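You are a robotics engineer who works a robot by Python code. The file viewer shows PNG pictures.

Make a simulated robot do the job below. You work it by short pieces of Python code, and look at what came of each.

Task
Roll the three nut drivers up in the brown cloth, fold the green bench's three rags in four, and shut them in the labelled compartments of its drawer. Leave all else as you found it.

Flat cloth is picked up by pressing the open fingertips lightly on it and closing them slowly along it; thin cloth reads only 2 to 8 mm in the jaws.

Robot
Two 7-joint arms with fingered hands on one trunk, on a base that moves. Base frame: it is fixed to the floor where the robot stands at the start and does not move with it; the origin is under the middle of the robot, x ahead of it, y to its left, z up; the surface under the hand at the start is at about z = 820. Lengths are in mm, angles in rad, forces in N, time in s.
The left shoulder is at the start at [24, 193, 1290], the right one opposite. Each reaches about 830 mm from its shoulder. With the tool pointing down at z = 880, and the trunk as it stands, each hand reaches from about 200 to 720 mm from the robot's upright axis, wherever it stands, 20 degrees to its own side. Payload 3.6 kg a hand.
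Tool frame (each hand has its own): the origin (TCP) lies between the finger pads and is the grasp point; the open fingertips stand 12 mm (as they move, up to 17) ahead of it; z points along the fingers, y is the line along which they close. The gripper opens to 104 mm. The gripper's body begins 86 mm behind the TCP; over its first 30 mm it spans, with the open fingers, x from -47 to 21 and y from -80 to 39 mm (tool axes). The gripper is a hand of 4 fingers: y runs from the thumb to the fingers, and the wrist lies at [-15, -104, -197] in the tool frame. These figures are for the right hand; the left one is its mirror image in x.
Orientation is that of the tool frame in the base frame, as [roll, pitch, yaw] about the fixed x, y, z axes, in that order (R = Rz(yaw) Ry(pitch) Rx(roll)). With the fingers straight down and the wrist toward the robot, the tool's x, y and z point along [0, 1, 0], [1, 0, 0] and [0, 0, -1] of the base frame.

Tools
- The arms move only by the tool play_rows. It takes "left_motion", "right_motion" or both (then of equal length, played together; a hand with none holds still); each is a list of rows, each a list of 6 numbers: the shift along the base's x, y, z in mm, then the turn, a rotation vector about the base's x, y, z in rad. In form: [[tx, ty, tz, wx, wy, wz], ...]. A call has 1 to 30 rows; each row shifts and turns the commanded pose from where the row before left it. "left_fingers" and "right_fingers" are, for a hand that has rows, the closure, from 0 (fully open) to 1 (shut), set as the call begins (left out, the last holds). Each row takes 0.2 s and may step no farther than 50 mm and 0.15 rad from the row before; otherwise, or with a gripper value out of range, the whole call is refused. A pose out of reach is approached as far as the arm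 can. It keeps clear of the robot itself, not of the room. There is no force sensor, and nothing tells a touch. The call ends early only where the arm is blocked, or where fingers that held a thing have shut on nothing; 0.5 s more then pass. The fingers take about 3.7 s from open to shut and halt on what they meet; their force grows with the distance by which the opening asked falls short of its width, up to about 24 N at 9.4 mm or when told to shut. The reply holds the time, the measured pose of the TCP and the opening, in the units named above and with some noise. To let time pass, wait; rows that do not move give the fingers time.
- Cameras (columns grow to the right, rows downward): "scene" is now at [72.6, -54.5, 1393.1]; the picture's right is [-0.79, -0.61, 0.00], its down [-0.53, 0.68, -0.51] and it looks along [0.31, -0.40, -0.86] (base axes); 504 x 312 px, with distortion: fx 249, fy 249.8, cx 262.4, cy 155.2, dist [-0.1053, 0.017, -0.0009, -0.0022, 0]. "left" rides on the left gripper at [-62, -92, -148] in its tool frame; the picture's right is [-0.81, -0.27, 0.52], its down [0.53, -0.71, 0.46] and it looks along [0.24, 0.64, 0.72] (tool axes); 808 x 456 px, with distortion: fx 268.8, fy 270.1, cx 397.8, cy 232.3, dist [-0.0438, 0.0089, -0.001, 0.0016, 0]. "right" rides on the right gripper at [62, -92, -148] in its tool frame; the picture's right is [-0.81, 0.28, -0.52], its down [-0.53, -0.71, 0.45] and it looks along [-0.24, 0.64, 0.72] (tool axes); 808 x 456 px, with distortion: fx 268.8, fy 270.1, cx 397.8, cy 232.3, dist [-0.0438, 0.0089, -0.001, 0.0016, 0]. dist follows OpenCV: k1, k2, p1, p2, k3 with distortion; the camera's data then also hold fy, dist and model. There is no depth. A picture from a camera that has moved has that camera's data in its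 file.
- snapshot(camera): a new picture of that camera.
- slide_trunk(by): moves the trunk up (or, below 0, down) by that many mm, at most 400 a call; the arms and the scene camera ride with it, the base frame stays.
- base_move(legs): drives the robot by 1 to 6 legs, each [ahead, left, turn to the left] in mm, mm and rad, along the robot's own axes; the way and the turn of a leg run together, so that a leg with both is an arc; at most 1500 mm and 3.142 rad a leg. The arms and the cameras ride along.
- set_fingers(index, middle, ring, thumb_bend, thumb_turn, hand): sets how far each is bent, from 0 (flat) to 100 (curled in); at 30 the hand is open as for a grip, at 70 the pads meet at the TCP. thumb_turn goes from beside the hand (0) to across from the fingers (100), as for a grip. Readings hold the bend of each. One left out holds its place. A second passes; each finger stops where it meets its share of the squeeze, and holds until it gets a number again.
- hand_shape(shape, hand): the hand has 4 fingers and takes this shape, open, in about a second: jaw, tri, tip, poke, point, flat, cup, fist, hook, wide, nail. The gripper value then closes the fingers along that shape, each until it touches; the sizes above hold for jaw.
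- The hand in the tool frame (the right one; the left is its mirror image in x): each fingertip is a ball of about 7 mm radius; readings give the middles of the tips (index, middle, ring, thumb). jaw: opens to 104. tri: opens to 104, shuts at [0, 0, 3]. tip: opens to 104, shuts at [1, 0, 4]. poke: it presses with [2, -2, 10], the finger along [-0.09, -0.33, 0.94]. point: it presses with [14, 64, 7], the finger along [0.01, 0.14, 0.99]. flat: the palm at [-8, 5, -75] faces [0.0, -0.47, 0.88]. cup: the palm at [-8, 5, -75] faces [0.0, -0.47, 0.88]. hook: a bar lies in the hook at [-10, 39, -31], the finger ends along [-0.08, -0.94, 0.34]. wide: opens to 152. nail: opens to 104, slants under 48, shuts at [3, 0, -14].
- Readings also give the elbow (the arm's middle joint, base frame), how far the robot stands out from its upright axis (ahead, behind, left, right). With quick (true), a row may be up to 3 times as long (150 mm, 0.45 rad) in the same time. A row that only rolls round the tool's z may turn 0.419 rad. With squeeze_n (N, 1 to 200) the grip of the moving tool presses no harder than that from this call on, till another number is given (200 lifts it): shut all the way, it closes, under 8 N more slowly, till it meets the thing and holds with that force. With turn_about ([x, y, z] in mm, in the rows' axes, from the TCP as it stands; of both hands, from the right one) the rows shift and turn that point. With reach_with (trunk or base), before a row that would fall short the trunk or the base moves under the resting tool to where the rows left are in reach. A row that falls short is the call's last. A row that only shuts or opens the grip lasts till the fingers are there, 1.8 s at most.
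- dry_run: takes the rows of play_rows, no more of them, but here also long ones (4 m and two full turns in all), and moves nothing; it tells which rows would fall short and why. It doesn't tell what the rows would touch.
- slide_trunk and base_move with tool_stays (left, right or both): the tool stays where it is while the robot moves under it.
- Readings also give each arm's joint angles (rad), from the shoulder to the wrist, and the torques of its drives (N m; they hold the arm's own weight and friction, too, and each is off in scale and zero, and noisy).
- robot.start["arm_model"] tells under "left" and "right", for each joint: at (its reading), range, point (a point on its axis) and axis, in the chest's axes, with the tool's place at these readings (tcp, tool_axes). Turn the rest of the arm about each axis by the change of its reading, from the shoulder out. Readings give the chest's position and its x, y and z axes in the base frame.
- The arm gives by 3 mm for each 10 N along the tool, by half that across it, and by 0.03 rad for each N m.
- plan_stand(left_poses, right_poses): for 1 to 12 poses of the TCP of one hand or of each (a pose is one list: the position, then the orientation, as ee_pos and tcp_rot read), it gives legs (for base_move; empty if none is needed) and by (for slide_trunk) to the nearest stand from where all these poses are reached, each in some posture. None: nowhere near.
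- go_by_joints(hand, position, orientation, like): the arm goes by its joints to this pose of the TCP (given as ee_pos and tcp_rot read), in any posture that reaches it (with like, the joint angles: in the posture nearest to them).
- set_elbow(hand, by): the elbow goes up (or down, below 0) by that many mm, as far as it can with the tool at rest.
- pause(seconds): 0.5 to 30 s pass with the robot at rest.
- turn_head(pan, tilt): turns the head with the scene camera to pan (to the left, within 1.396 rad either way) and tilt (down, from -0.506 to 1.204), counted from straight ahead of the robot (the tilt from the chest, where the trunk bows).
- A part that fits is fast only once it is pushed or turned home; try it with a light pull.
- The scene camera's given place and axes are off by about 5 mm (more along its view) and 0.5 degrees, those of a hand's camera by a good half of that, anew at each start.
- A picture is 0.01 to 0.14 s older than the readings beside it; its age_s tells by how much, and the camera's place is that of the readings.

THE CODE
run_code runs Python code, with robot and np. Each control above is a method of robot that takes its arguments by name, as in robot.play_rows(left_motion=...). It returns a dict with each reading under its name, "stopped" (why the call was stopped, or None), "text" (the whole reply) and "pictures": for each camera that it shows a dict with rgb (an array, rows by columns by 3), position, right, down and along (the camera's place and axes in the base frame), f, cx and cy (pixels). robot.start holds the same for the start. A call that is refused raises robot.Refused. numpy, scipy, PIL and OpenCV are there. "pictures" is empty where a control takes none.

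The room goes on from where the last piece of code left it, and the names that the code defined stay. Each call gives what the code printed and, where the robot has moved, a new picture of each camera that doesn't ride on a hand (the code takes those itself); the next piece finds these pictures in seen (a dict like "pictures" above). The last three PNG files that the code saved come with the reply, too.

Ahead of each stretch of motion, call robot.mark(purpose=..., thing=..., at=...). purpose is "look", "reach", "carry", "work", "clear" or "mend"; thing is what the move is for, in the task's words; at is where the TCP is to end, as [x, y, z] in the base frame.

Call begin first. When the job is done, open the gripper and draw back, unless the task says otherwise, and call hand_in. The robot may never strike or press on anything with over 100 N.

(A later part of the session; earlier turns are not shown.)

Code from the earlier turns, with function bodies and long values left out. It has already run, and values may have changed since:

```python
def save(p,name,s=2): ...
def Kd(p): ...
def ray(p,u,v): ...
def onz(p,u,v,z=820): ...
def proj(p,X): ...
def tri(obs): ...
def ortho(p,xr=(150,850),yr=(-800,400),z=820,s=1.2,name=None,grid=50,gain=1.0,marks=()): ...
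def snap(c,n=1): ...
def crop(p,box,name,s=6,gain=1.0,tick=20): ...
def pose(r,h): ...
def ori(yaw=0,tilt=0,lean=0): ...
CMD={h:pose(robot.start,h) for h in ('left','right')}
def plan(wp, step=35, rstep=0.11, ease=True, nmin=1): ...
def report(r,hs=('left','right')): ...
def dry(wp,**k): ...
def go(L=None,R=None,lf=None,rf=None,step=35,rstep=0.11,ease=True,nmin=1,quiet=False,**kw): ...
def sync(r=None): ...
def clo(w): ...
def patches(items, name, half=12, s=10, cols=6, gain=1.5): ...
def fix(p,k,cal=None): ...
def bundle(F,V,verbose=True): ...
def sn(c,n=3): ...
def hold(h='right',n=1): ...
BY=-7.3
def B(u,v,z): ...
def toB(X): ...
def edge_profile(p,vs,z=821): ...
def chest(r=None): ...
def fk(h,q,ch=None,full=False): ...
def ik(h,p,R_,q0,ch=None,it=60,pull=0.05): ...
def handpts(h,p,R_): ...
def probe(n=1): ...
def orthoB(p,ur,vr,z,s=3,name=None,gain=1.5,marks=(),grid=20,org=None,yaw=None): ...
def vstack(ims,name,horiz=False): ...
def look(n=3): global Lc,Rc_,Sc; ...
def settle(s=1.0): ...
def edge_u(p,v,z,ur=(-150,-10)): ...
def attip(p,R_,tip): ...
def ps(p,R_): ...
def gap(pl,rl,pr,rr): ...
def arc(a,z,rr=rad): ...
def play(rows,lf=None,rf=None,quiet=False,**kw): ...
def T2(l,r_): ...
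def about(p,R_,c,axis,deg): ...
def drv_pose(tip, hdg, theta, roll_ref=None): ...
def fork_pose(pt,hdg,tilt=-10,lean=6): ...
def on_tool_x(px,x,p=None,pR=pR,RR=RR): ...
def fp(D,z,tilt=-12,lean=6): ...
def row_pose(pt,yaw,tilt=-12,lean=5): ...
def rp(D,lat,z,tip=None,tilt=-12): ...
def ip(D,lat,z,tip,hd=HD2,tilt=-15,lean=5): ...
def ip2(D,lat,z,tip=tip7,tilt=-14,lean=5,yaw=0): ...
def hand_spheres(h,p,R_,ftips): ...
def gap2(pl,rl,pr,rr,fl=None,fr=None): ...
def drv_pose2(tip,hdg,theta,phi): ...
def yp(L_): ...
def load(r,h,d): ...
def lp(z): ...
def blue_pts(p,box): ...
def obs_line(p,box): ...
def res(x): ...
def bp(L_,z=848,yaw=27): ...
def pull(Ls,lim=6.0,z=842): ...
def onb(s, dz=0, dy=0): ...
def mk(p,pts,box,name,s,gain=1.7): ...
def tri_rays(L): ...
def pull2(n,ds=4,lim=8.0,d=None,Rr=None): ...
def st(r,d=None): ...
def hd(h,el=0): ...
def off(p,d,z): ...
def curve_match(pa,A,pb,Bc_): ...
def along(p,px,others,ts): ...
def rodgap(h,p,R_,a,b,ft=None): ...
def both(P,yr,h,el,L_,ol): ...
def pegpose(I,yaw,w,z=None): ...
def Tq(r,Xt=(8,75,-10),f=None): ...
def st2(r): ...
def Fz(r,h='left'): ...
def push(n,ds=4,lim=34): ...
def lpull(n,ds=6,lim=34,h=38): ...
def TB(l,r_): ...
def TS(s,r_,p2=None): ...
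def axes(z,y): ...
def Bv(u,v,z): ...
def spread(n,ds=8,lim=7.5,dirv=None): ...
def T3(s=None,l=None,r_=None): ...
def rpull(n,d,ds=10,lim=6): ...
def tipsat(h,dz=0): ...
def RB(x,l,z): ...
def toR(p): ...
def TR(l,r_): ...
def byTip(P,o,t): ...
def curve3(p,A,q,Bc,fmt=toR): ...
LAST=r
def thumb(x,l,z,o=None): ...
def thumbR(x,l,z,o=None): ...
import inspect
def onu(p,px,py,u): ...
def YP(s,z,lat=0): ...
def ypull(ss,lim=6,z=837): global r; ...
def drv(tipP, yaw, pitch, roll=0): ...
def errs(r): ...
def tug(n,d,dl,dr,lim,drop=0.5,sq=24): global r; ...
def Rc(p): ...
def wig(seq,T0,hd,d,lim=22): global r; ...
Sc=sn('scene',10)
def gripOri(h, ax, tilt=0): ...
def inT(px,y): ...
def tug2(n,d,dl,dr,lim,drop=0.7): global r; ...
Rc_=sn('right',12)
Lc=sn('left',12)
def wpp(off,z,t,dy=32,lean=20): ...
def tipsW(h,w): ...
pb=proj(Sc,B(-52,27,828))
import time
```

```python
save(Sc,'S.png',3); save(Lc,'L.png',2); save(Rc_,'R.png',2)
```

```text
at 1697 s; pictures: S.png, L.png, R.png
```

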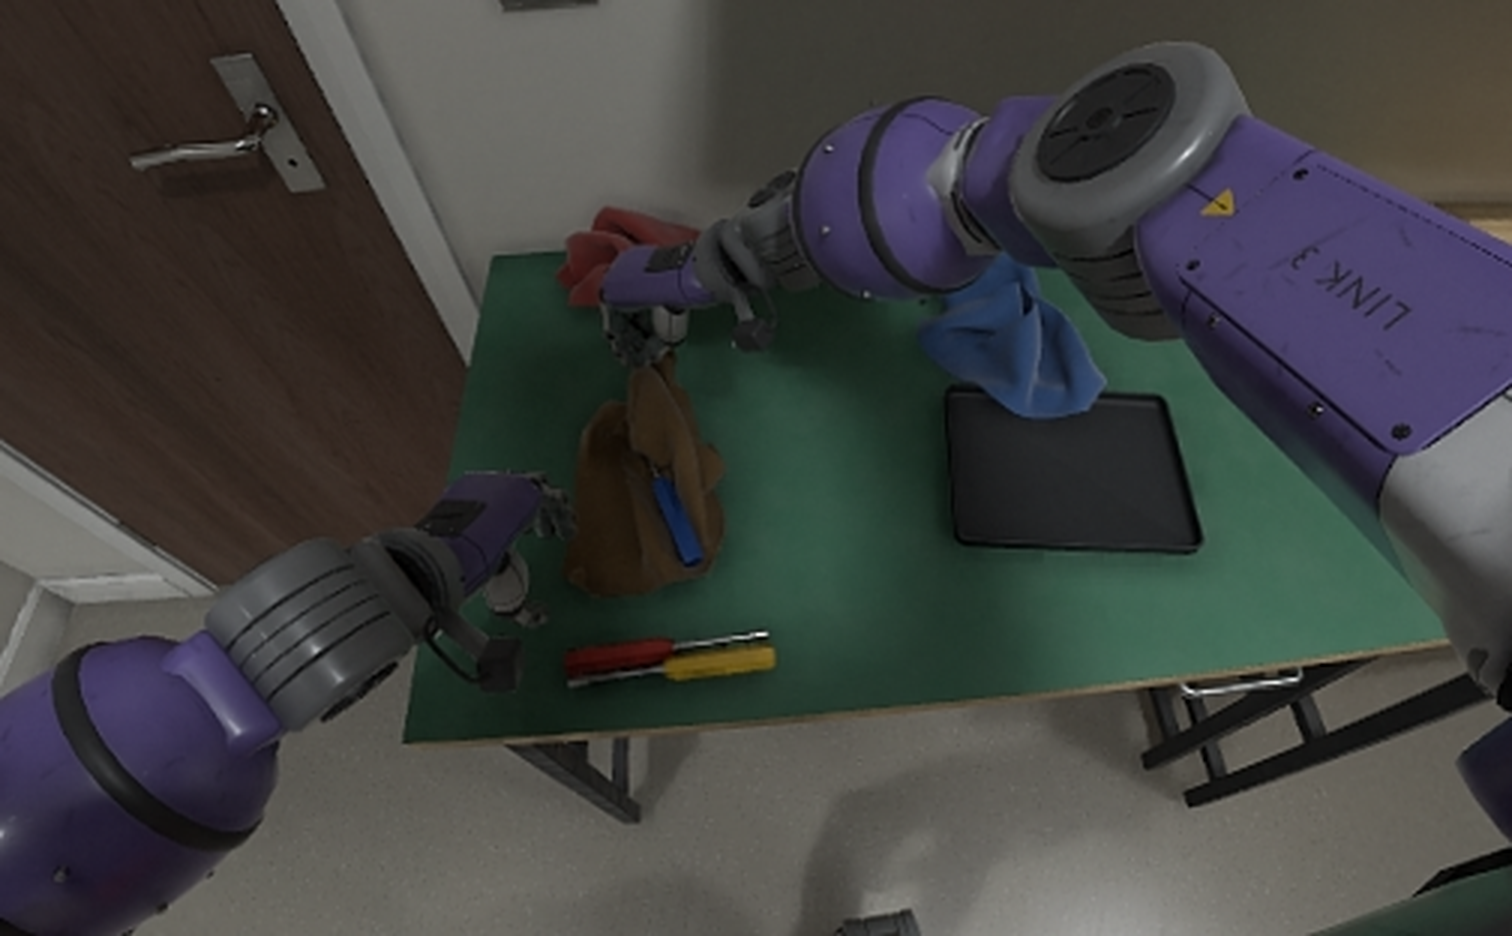

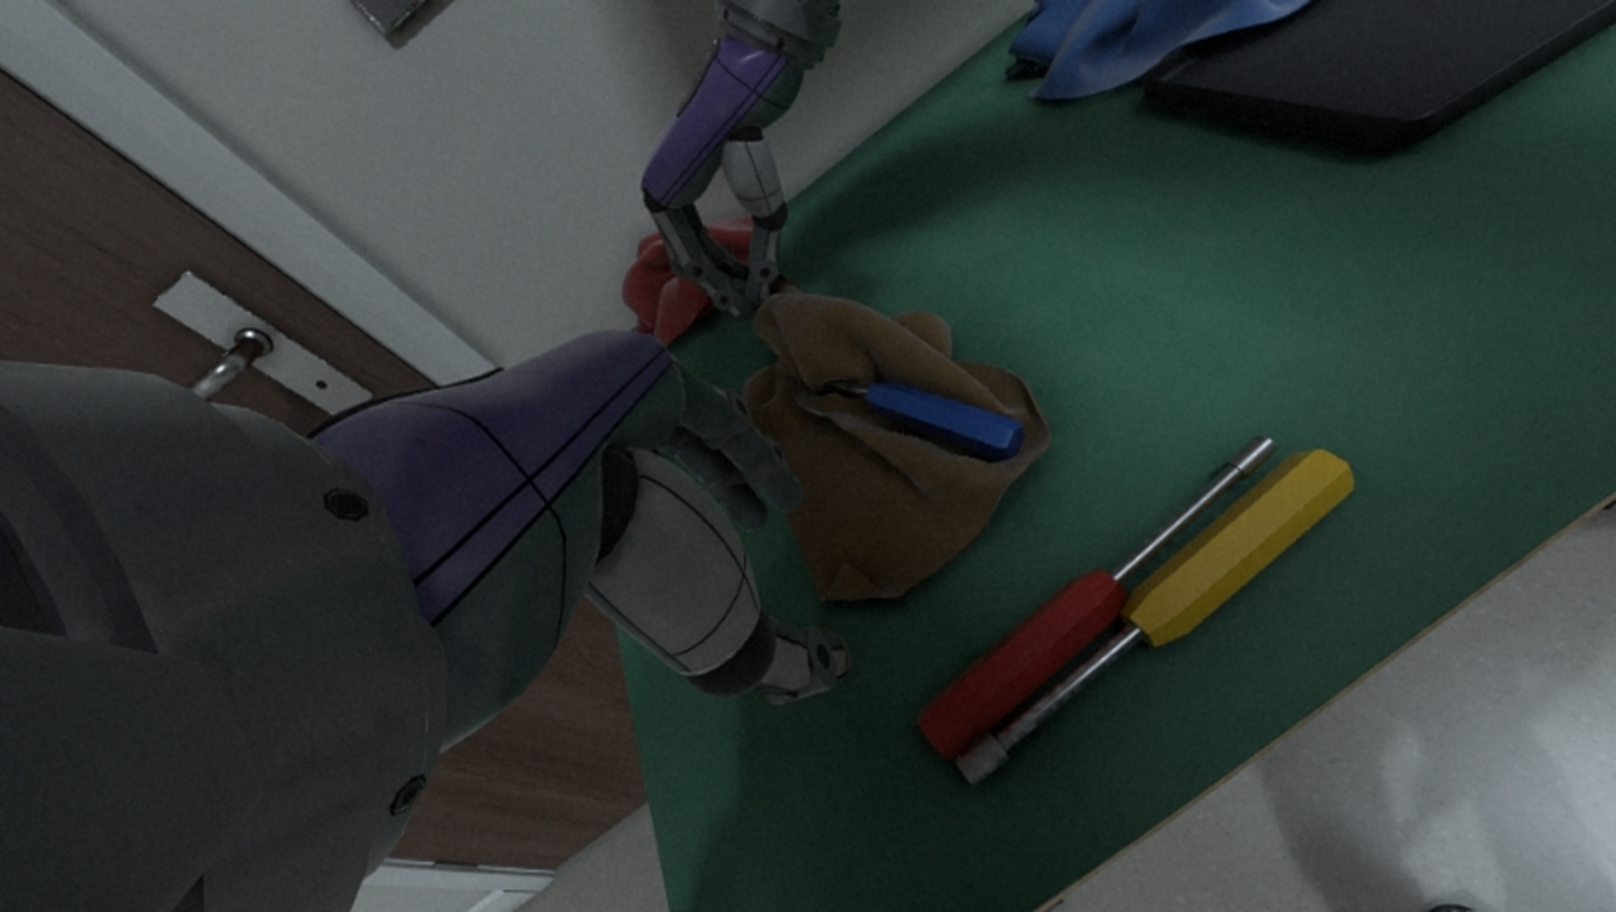

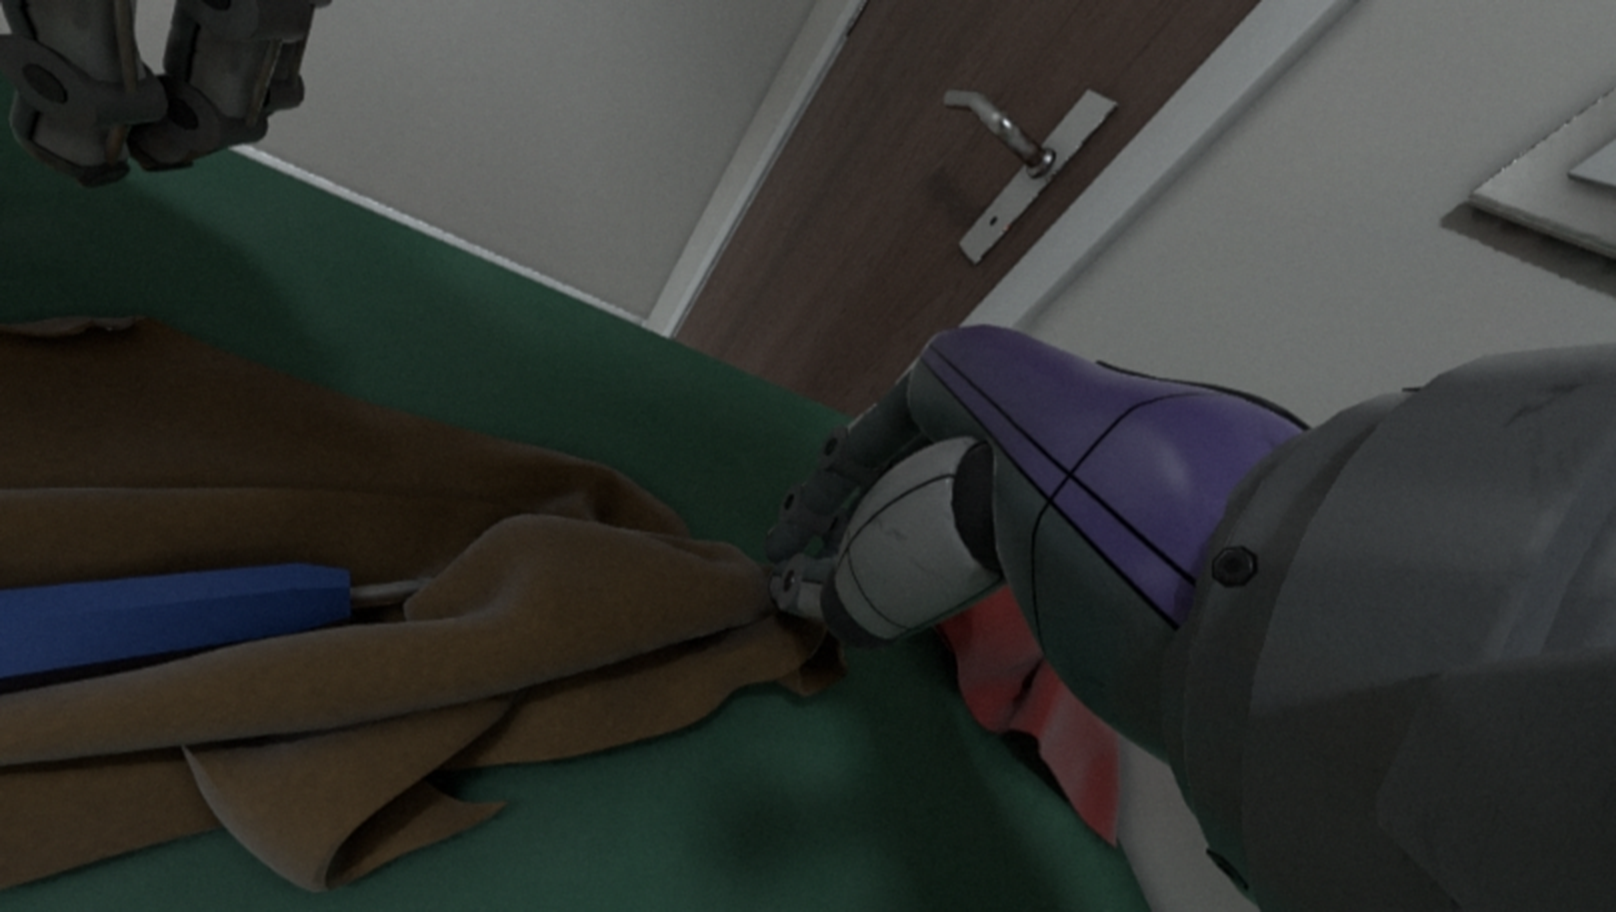

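```python
print(LAST.keys())
print(T3((692/3,562/3),(1018/2,440/2),None), T3((660/3,480/3),(872/2,393/2),(349/2,591/2)))
oL=ori(BY-71,-4,0)
wpL=[(B(-55,85,900),ori(BY-40,-5,-2)),(B(-27,36,880),oL),(B(-27,36,841),oL),(B(-20,25,865),oL),(B(30,-35,868),ori(BY-35,-4,0)),(B(85,-65,850),ori(BY,-4,0)),(B(85,-65,834),ori(BY,-4,0))]
d_=dry({'left':wpL})
wpR=[(B(172,76,850),ori(BY+70,-14,0)),(B(165,40,910),ori(BY+60,-14,0)),(B(90,-170,930),ori(BY+10,-8,0))]
d_=dry({'right':wpR})
for p,o in wpL: print(gap2(p,o,*wpR[-1]))
```

```text
dict_keys(['stopped', 'text', 'clock', 'left_ee_pos', 'left_tcp_rot', 'left_gripper_width', 'left_shape', 'left_bend', 'left_fingertips', 'left_joint angles', 'left_joint torques', 'left_elbow', 'right_ee_pos', 'right_tcp_rot', 'right_gripper_width', 'right_shape', 'right_bend', 'right_fingertips', 'right_joint angles', 'right_joint torques', 'right_elbow', "left joints allow a turn about the tool's z of", 'trunk travel left (down, up)', 'robot x, y, heading', 'stands out', 'chest position', 'chest axes', 'head pan, tilt', 'pictures'])
(array([-56.,  25., 836.]), array([0., 0.]), 121) (array([ 29.,  55., 834.]), array([1.5, 0.6, 1. ]), 144)
dry 27 every row is in reach
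left fingertips at the last pose, as now bent (base frame): [[595.0, -98.0, 833.0], [598.0, -81.0, 833.0], [599.0, -64.0, 837.0], [532.0, -84.0, 829.0]]
dry 13 every row is in reach
right fingertips at the last pose, as now bent (base frame): [[563.0, -185.0, 928.0], [560.0, -204.0, 929.0], [558.0, -220.0, 930.0], [551.0, -192.0, 928.0]]
(np.float64(175.2), 15, 28)
(np.float64(133.6), 15, 28)
(np.float64(156.9), 15, 28)
(np.float64(133.4), 15, 28)
(np.float64(84.9), 28, 28)
(np.float64(15.1), 27, 28)
(np.float64(21.2), 27, 28)
at 1697 s; pictures: scene
```

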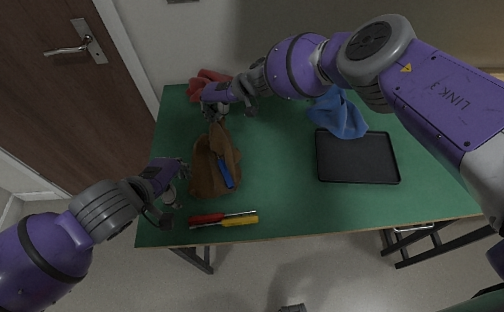

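```python
robot.mark(purpose='mend',thing='blue nut driver caught in the brown cloth',at=B(-27,36,841).tolist())
r=go(L=[(B(-68,108,895),ori(BY-25,-5,-2))],R=[(B(170,76,852),ori(BY+70,-14,0))],step=25,lf=clo(40),quiet=True)
r=play(hold('right',2),rf=clo(45),quiet=True)
wp={'left':[(B(-52,80,895),ori(BY-45,-5,-2)),(B(-33,45,885),ori(BY-65,-4,0)),(B(-27,36,868),oL)],
    'right':[(B(165,55,905),ori(BY+66,-14,0)),(B(120,-100,935),ori(BY+35,-10,0)),(B(60,-245,930),ori(BY+8,-8,0))]}
d_=dry(wp)
if 'every row' in d_['text']: r=go(L=wp['left'],R=wp['right'],rf=clo(36))
look(3)
crop(Lc,(330,150,620,340),'L.png',5,1.6); crop(Sc,(160,100,280,240),'S.png',8,1.6); save(Rc_,'R.png',2)
```

```text
dry 15 every row is in reach
left fingertips at the last pose, as now bent (base frame): [[466.0, -1.0, 866.0], [483.0, 2.0, 866.0], [499.0, 5.0, 869.0], [461.0, 54.0, 864.0]]
right fingertips at the last pose, as now bent (base frame): [[548.0, -257.0, 931.0], [548.0, -274.0, 931.0], [547.0, -291.0, 935.0], [487.0, -264.0, 924.0]]
left pos [465.5  26.5 868.5] err [-0.2 -0.   0.5] rerr [-0.3  0.2 -0.1] w 41.2 bend [55.0, 54.0, 54.0, 53.0, 100.0] elbow [270.0, 362.0, 1104.0]
right pos [ 517.5 -263.4  931.1] err [ 1.2 -0.2  1.1] rerr [ 0.5 -0.1  0.2] w 37.5 bend [56.0, 56.0, 56.0, 55.0, 100.0] elbow [229.0, -468.0, 1268.0]
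["left joints allow a turn about the tool's z of: [2.793, -2.618]", "right joints allow a turn about the tool's z of: [2.094, -0.698]"]
at 1704 s; pictures: scene, L.png, S.png, R.png
```

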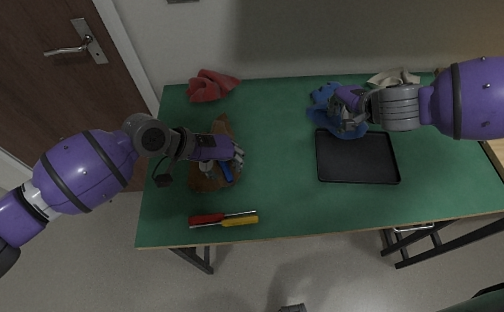

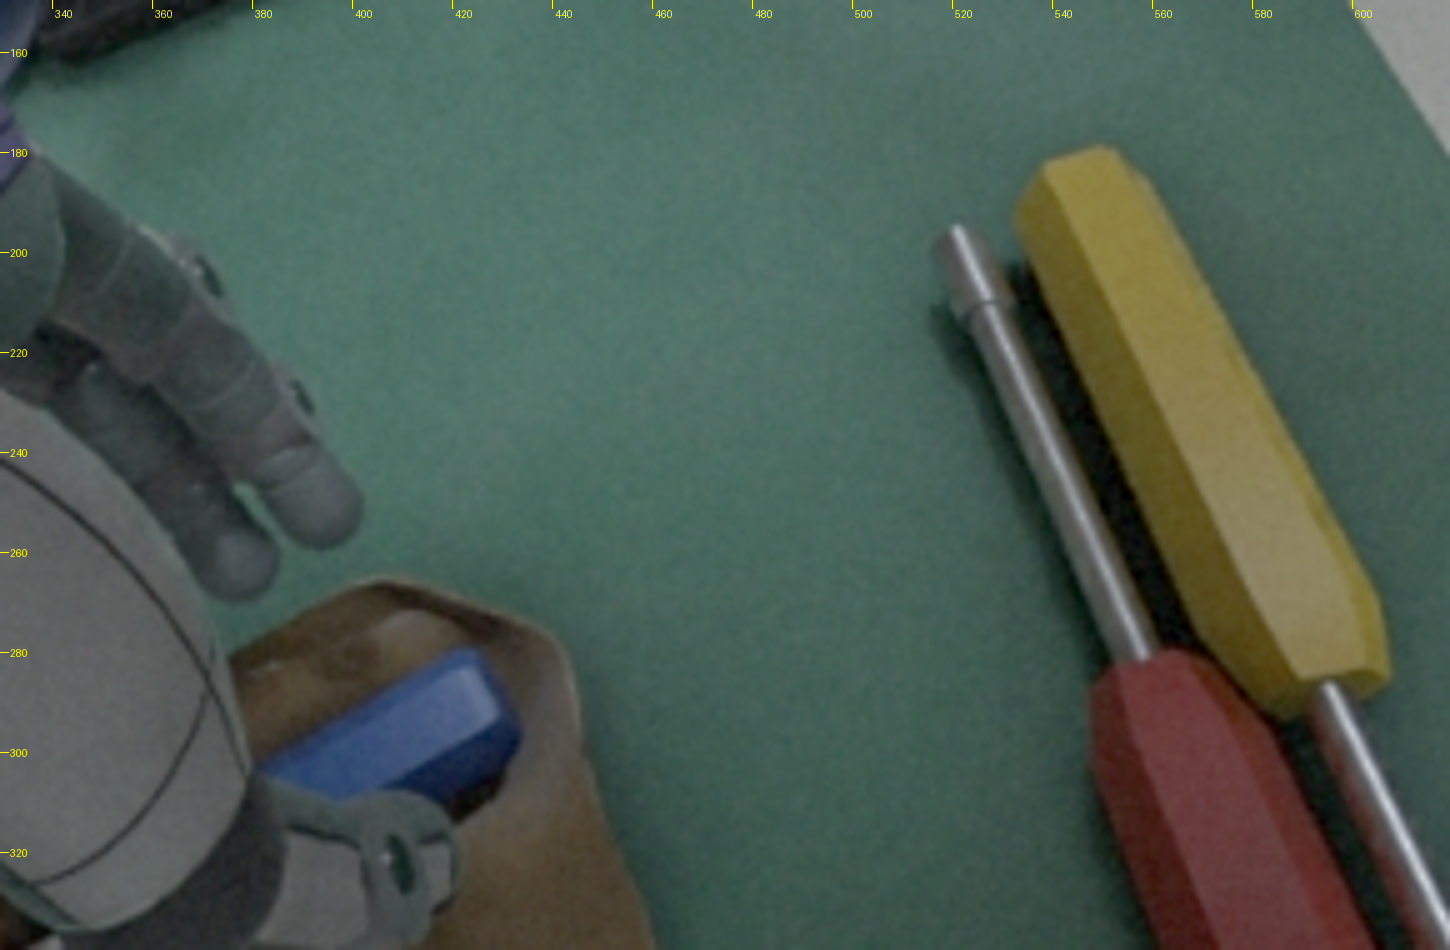

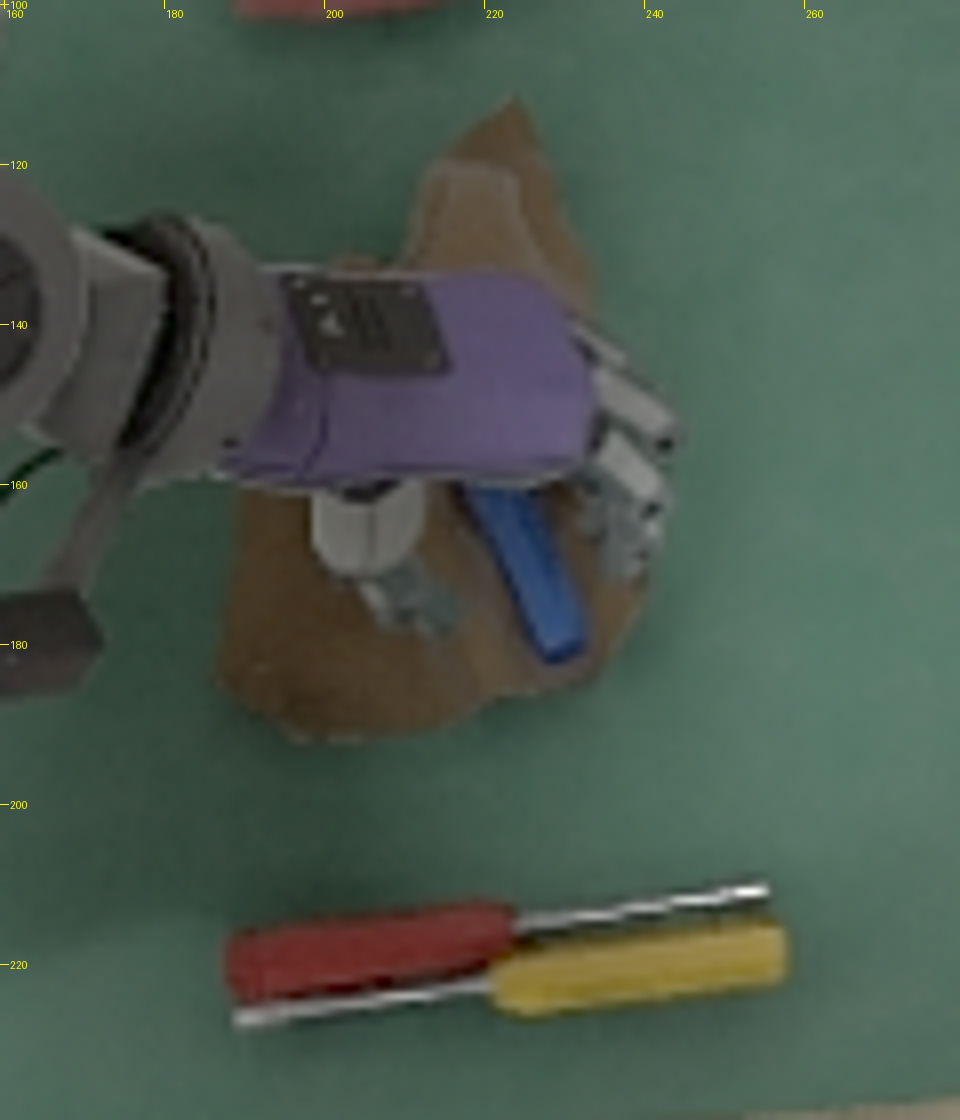

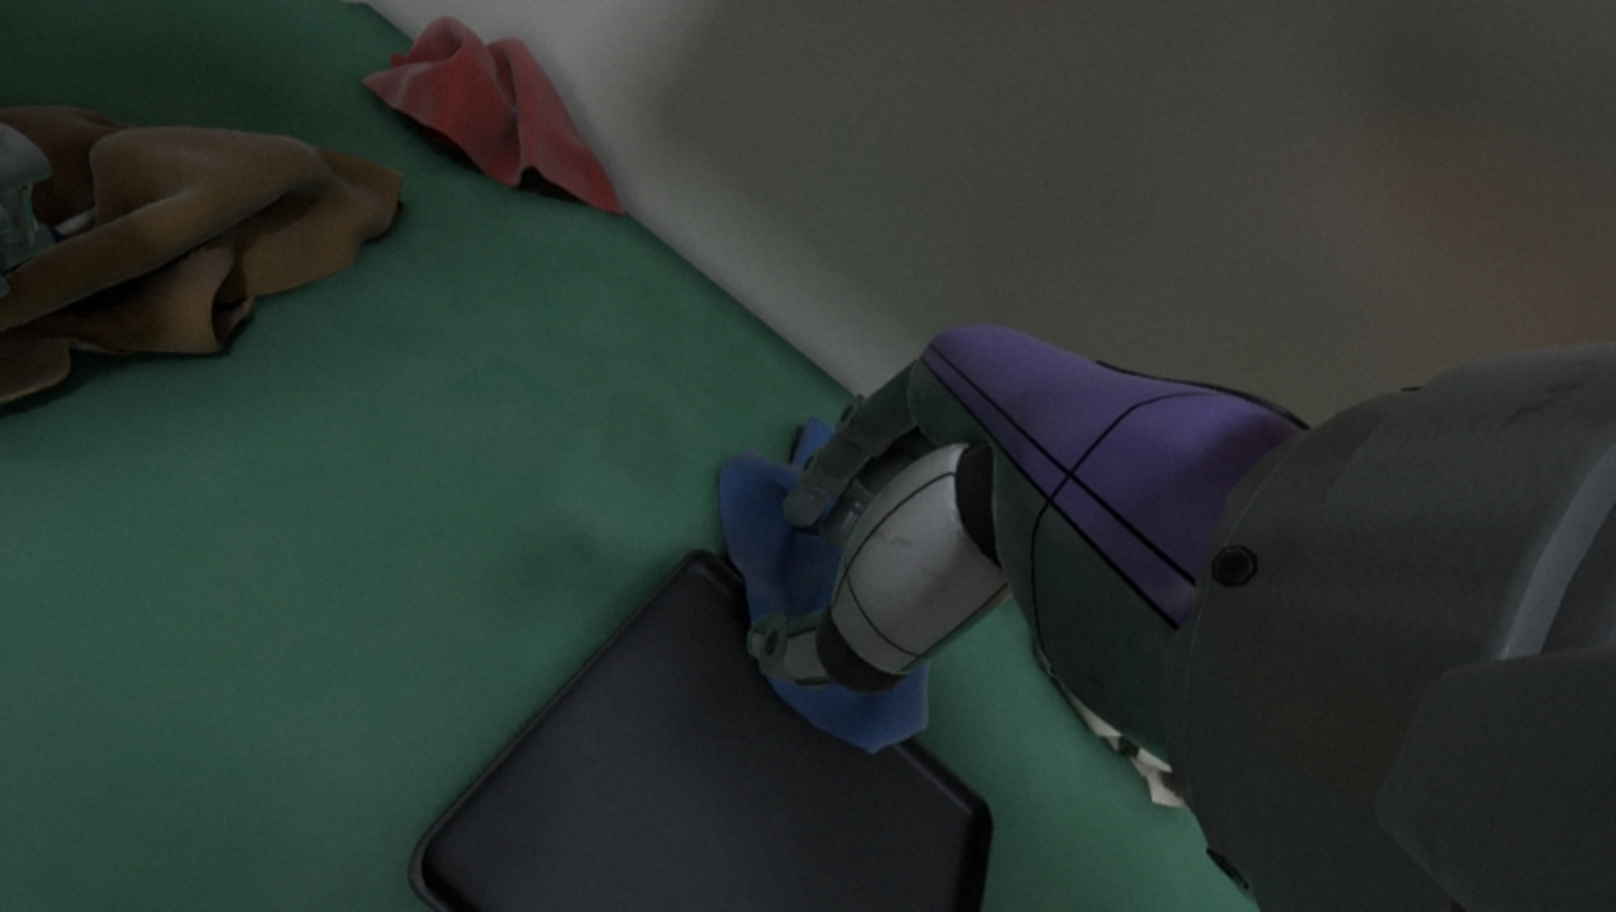

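```python
print(T3((229.3,181.0),(425,288),None))
r=go(L=[(B(-28,37,858),oL)],lf=clo(27),step=6,quiet=True)
r=go(L=[(B(-28,37,839),oL)],step=7)
r=play(hold('left',4),lf=1,squeeze_n=10)
look(3)
crop(Lc,(330,200,520,360),'L.png',7,1.6); crop(Sc,(160,100,280,240),'S.png',8,1.6); crop(Rc_,(0,20,230,220),'R.png',5,1.8)
```

```text
(array([-37.,  28., 837.]), array([1.3, 1.3]), 33)
left pos [465.6  27.9 839.8] err [0.8 0.2 0.8] rerr [-0.3  0.2 -0.1] w 26.0 bend [60.0, 59.0, 60.0, 60.0, 100.0] elbow [266.0, 355.0, 1093.0]
["left joints allow a turn about the tool's z of: [2.618, -2.793]"]
left pos [465.5  28.  840.5] err [0.7 0.3 1.5] rerr [-0.3  0.2 -0.1] w 12.0 bend [65.0, 66.0, 69.0, 65.0, 100.0] elbow [266.0, 355.0, 1094.0]
["left joints allow a turn about the tool's z of: [2.618, -2.793]"]
at 1708 s; pictures: scene, L.png, S.png, R.png
```

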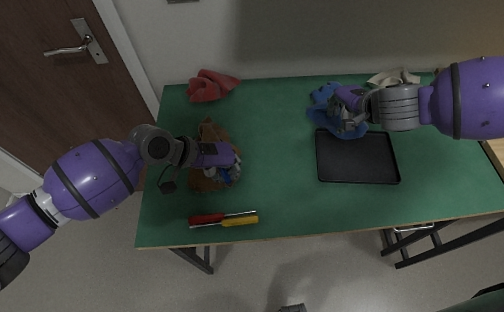

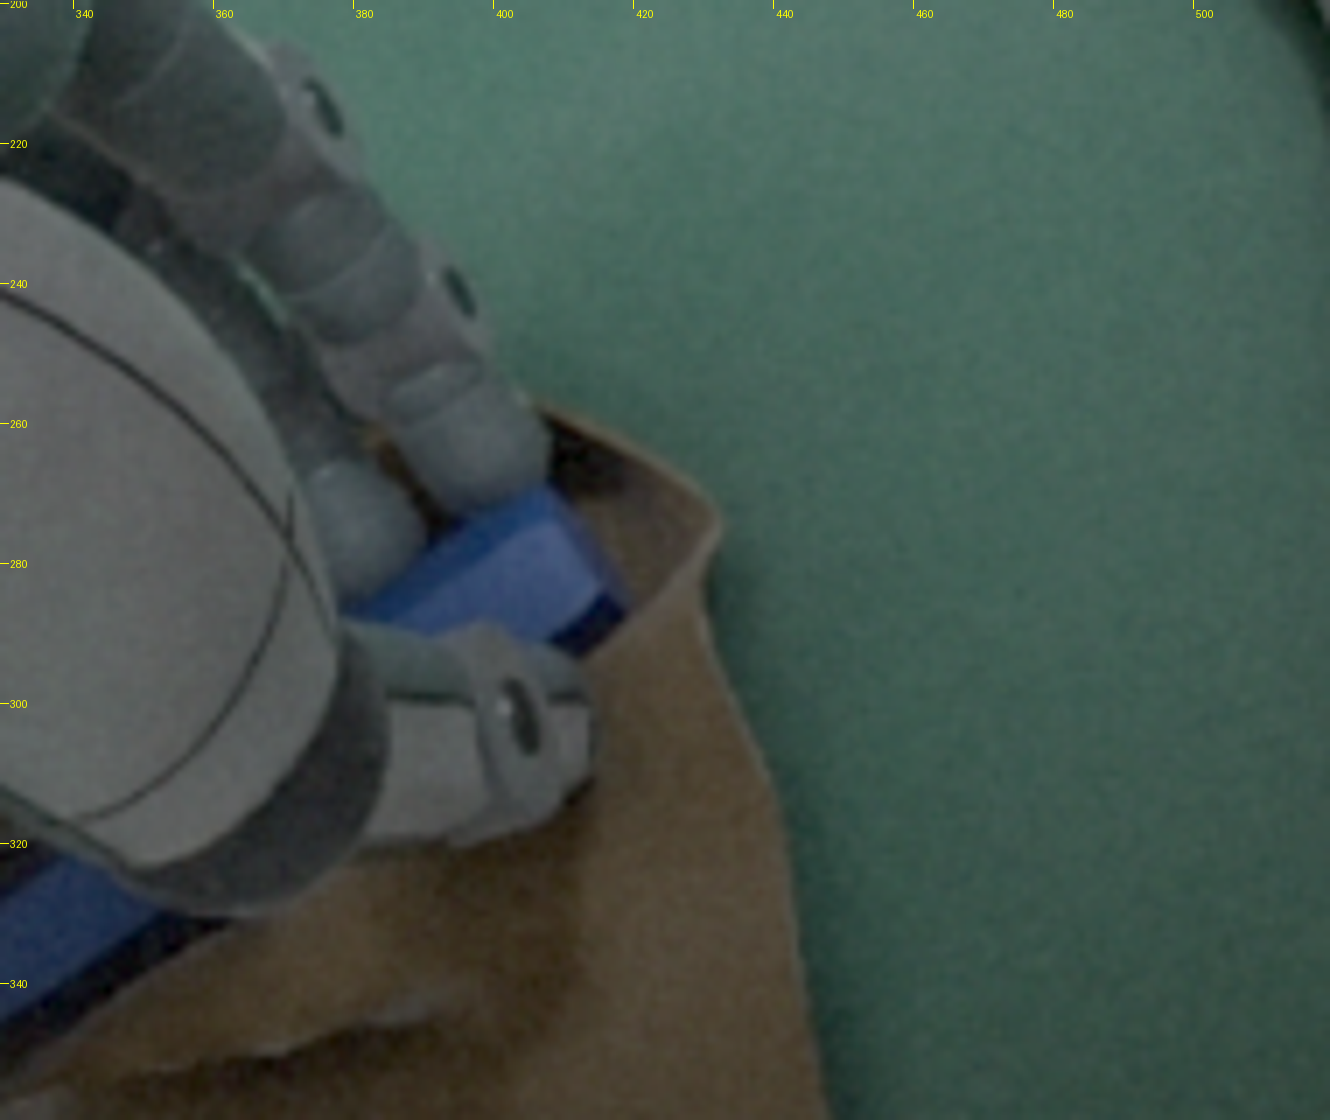

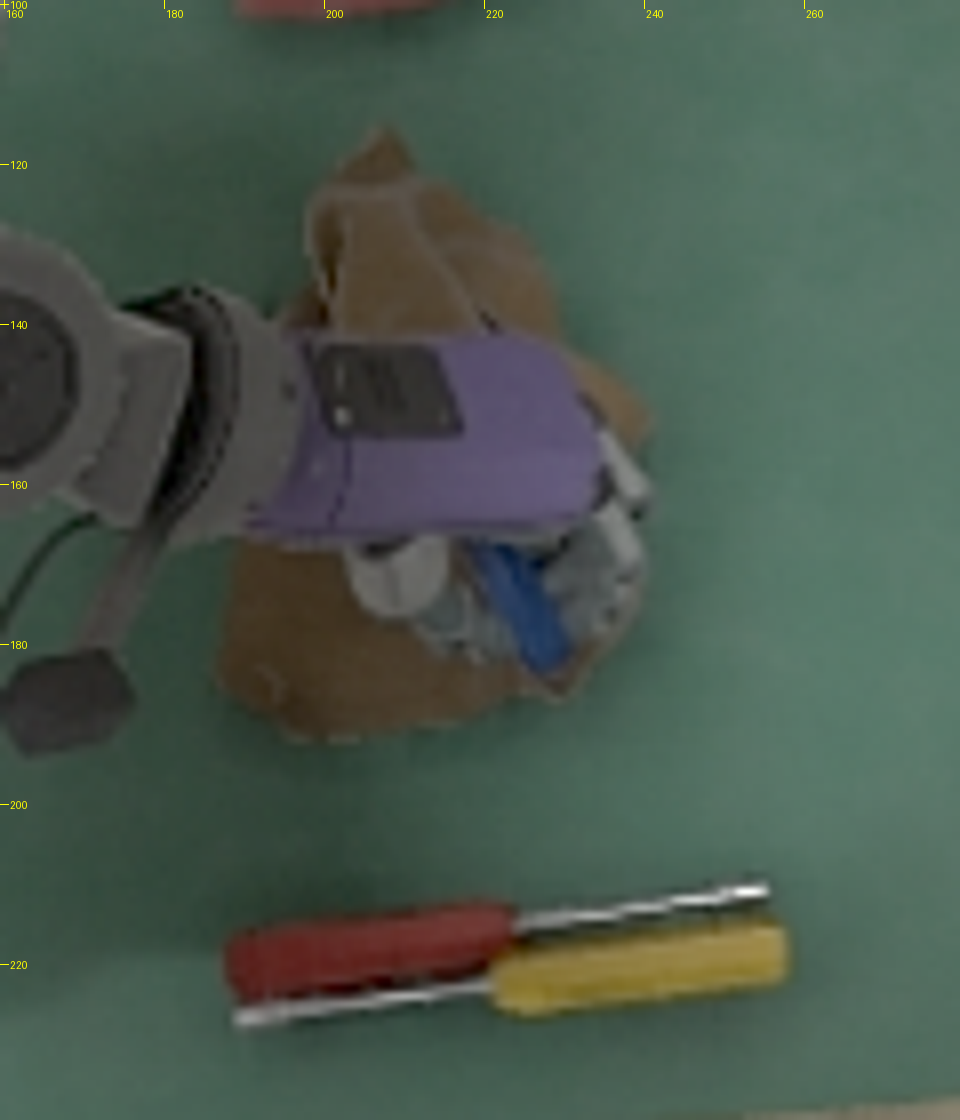

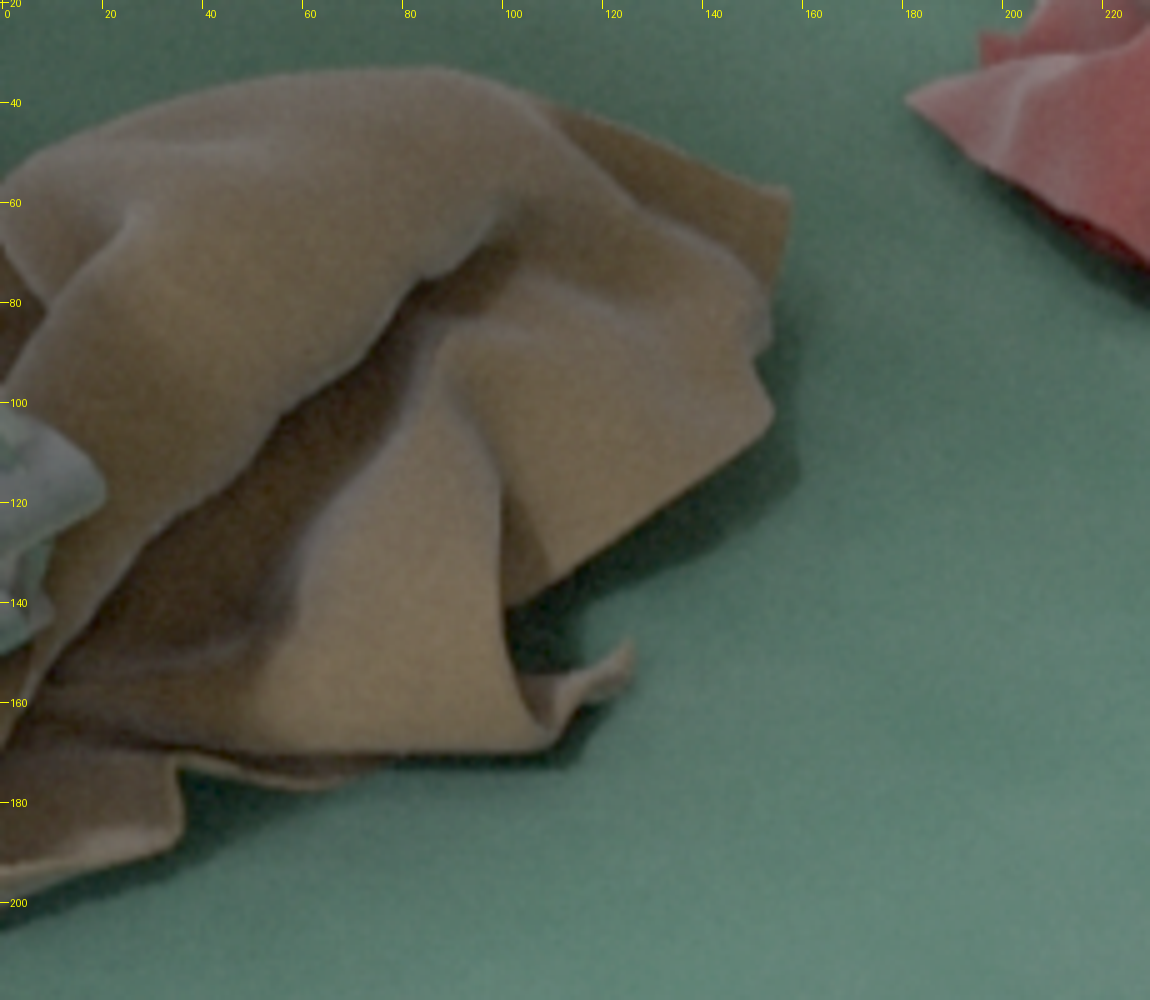

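```python
def axis2(p,a,b,q,c,d):
    # line from two image segments
    def pl(p,a,b):
        r1=ray(p,*a); r2=ray(p,*b)
        r1=r1[1] if isinstance(r1,tuple) else r1; r2=r2[1] if isinstance(r2,tuple) else r2
        n=np.cross(r1,r2); return n/np.linalg.norm(n),np.array(p['position'],float)
    n1,o1=pl(p,a,b); n2,o2=pl(q,c,d); ax=np.cross(n1,n2); ax/=np.linalg.norm(ax); return ax
print(T3((228.2,182.5),(412,282),None))
crop(Lc,(200,220,450,440),'L.png',5,1.8)
print(LAST['left_fingertips'])
```

```text
(array([-37.,  32., 828.]), array([1.3, 1.3]), 15)
[[-5.4, 13.9, 3.9], [10.7, 12.1, 3.8], [28.3, 8.9, -0.3], [-0.1, -15.5, 2.9]]
at 1708 s; pictures: L.png
```

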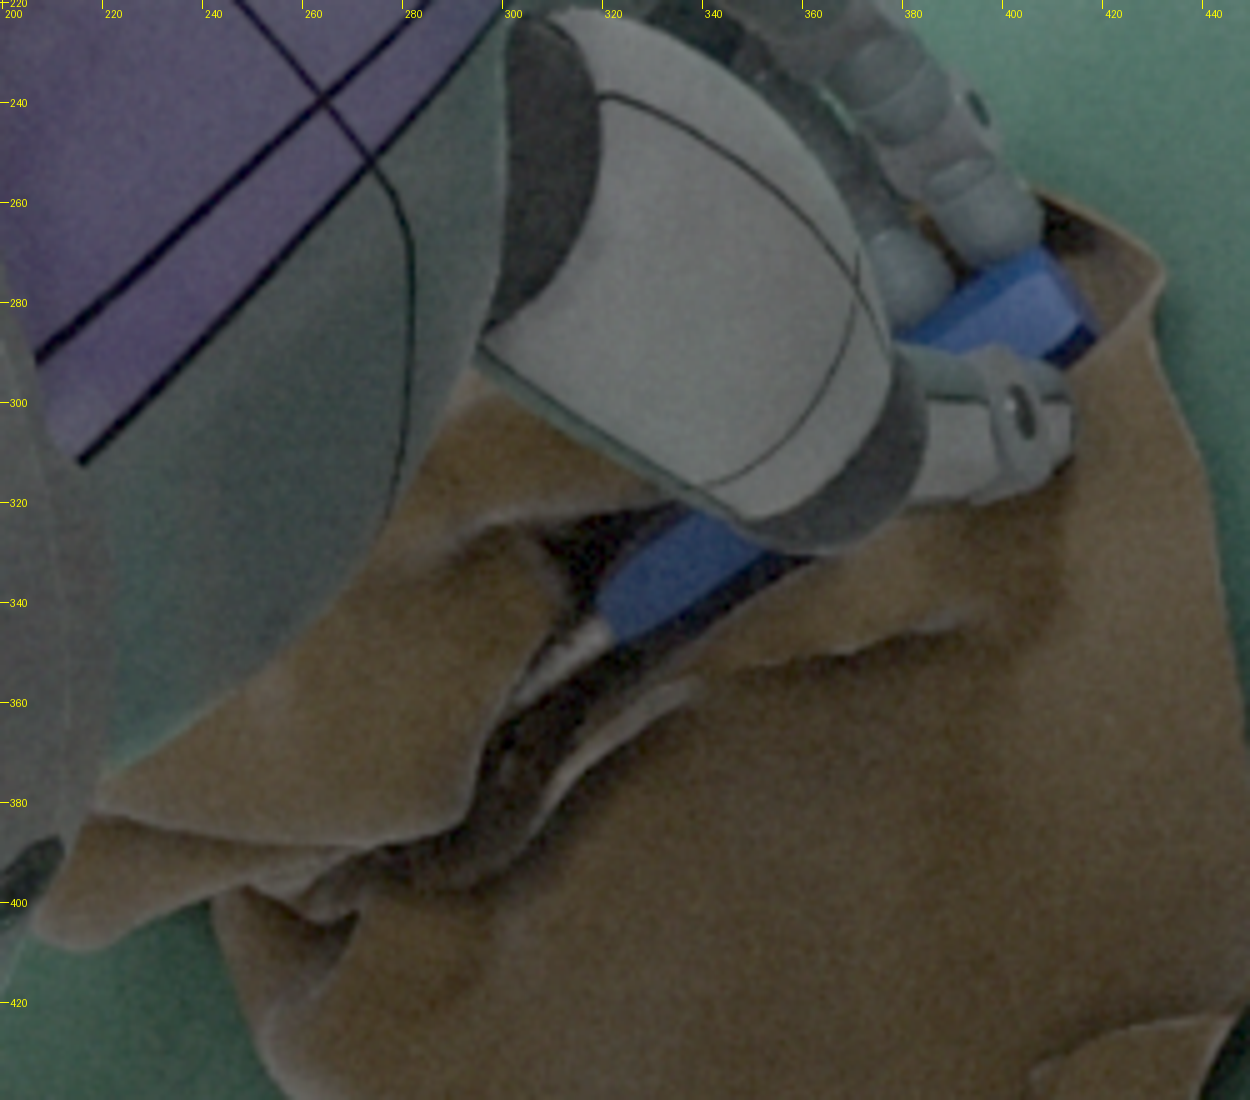

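```python
butt=B(-39,31,829); o=np.array(Lc['position']); rr=ray(Lc,321,346)
b_=rr@(o-butt); c_=(o-butt)@(o-butt)-87**2; ts=[-b_-np.sqrt(b_*b_-c_),-b_+np.sqrt(b_*b_-c_)]
for t in ts:
    X=o+t*rr; print(toB(X).round(), proj(Sc,X), CMD['left'][1].inv().apply(X-CMD['left'][0]).round())
print(CMD['left'][1].inv().apply(butt-CMD['left'][0]).round())
```

```text
[-24.  88. 893.] [200.99380428 166.307807  ] [ 20. -43. -57.]
[ 38.  72. 836.] [213.28415714 156.66090454] [ 73. -11.   2.]
[-12.   1.  10.]
at 1708 s; pictures: none, as the robot has not moved
```

```python
robot.mark(purpose='mend',thing='blue nut driver caught in the brown cloth',at=B(72,-92,836).tolist())
wp=[(B(-26,33,862),oL),(B(-5,0,868),ori(BY-52,-4,0)),(B(35,-52,864),ori(BY-28,-4,0)),(B(70,-88,850),ori(BY-8,-4,0)),(B(72,-92,839),ori(BY-8,-4,0))]
print([gap2(p,o,*CMD['right']) for p,o in wp])
d_=dry({'left':wp})
if 'every row' in d_['text']: r=go(L=wp,step=20,rstep=0.1)
look(3)
save(Lc,'L.png',2); crop(Sc,(160,100,320,240),'S.png',8,1.6); crop(Rc_,(0,20,330,260),'R.png',4,1.8)
```

```text
[(np.float64(203.8), 15, 28), (np.float64(179.0), 15, 28), (np.float64(110.1), 28, 28), (np.float64(54.7), 28, 28), (np.float64(61.1), 28, 28)]
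dry 13 every row is in reach
left fingertips at the last pose, as now bent (base frame): [[560.0, -123.0, 836.0], [563.0, -106.0, 836.0], [564.0, -88.0, 840.0], [534.0, -109.0, 835.0]]
left pos [480.9  -7.4 868.6] err [-66.7 105.6  29.6] rerr [ -0.3   0.3 -46.5] w 0.0 bend [68.0, 71.0, 71.0, 70.0, 100.0] elbow [272.0, 339.0, 1086.0]
STOPPED stopped in row 6 (left hand): the held thing left the tool; the commanded pose is now the measured one
["left joints allow a turn about the tool's z of: [2.967, -2.443]", 'stopped in row 6 (left hand): the held thing left the tool; the commanded pose is now the measured one']
at 1710 s; pictures: scene, L.png, S.png, R.png
```

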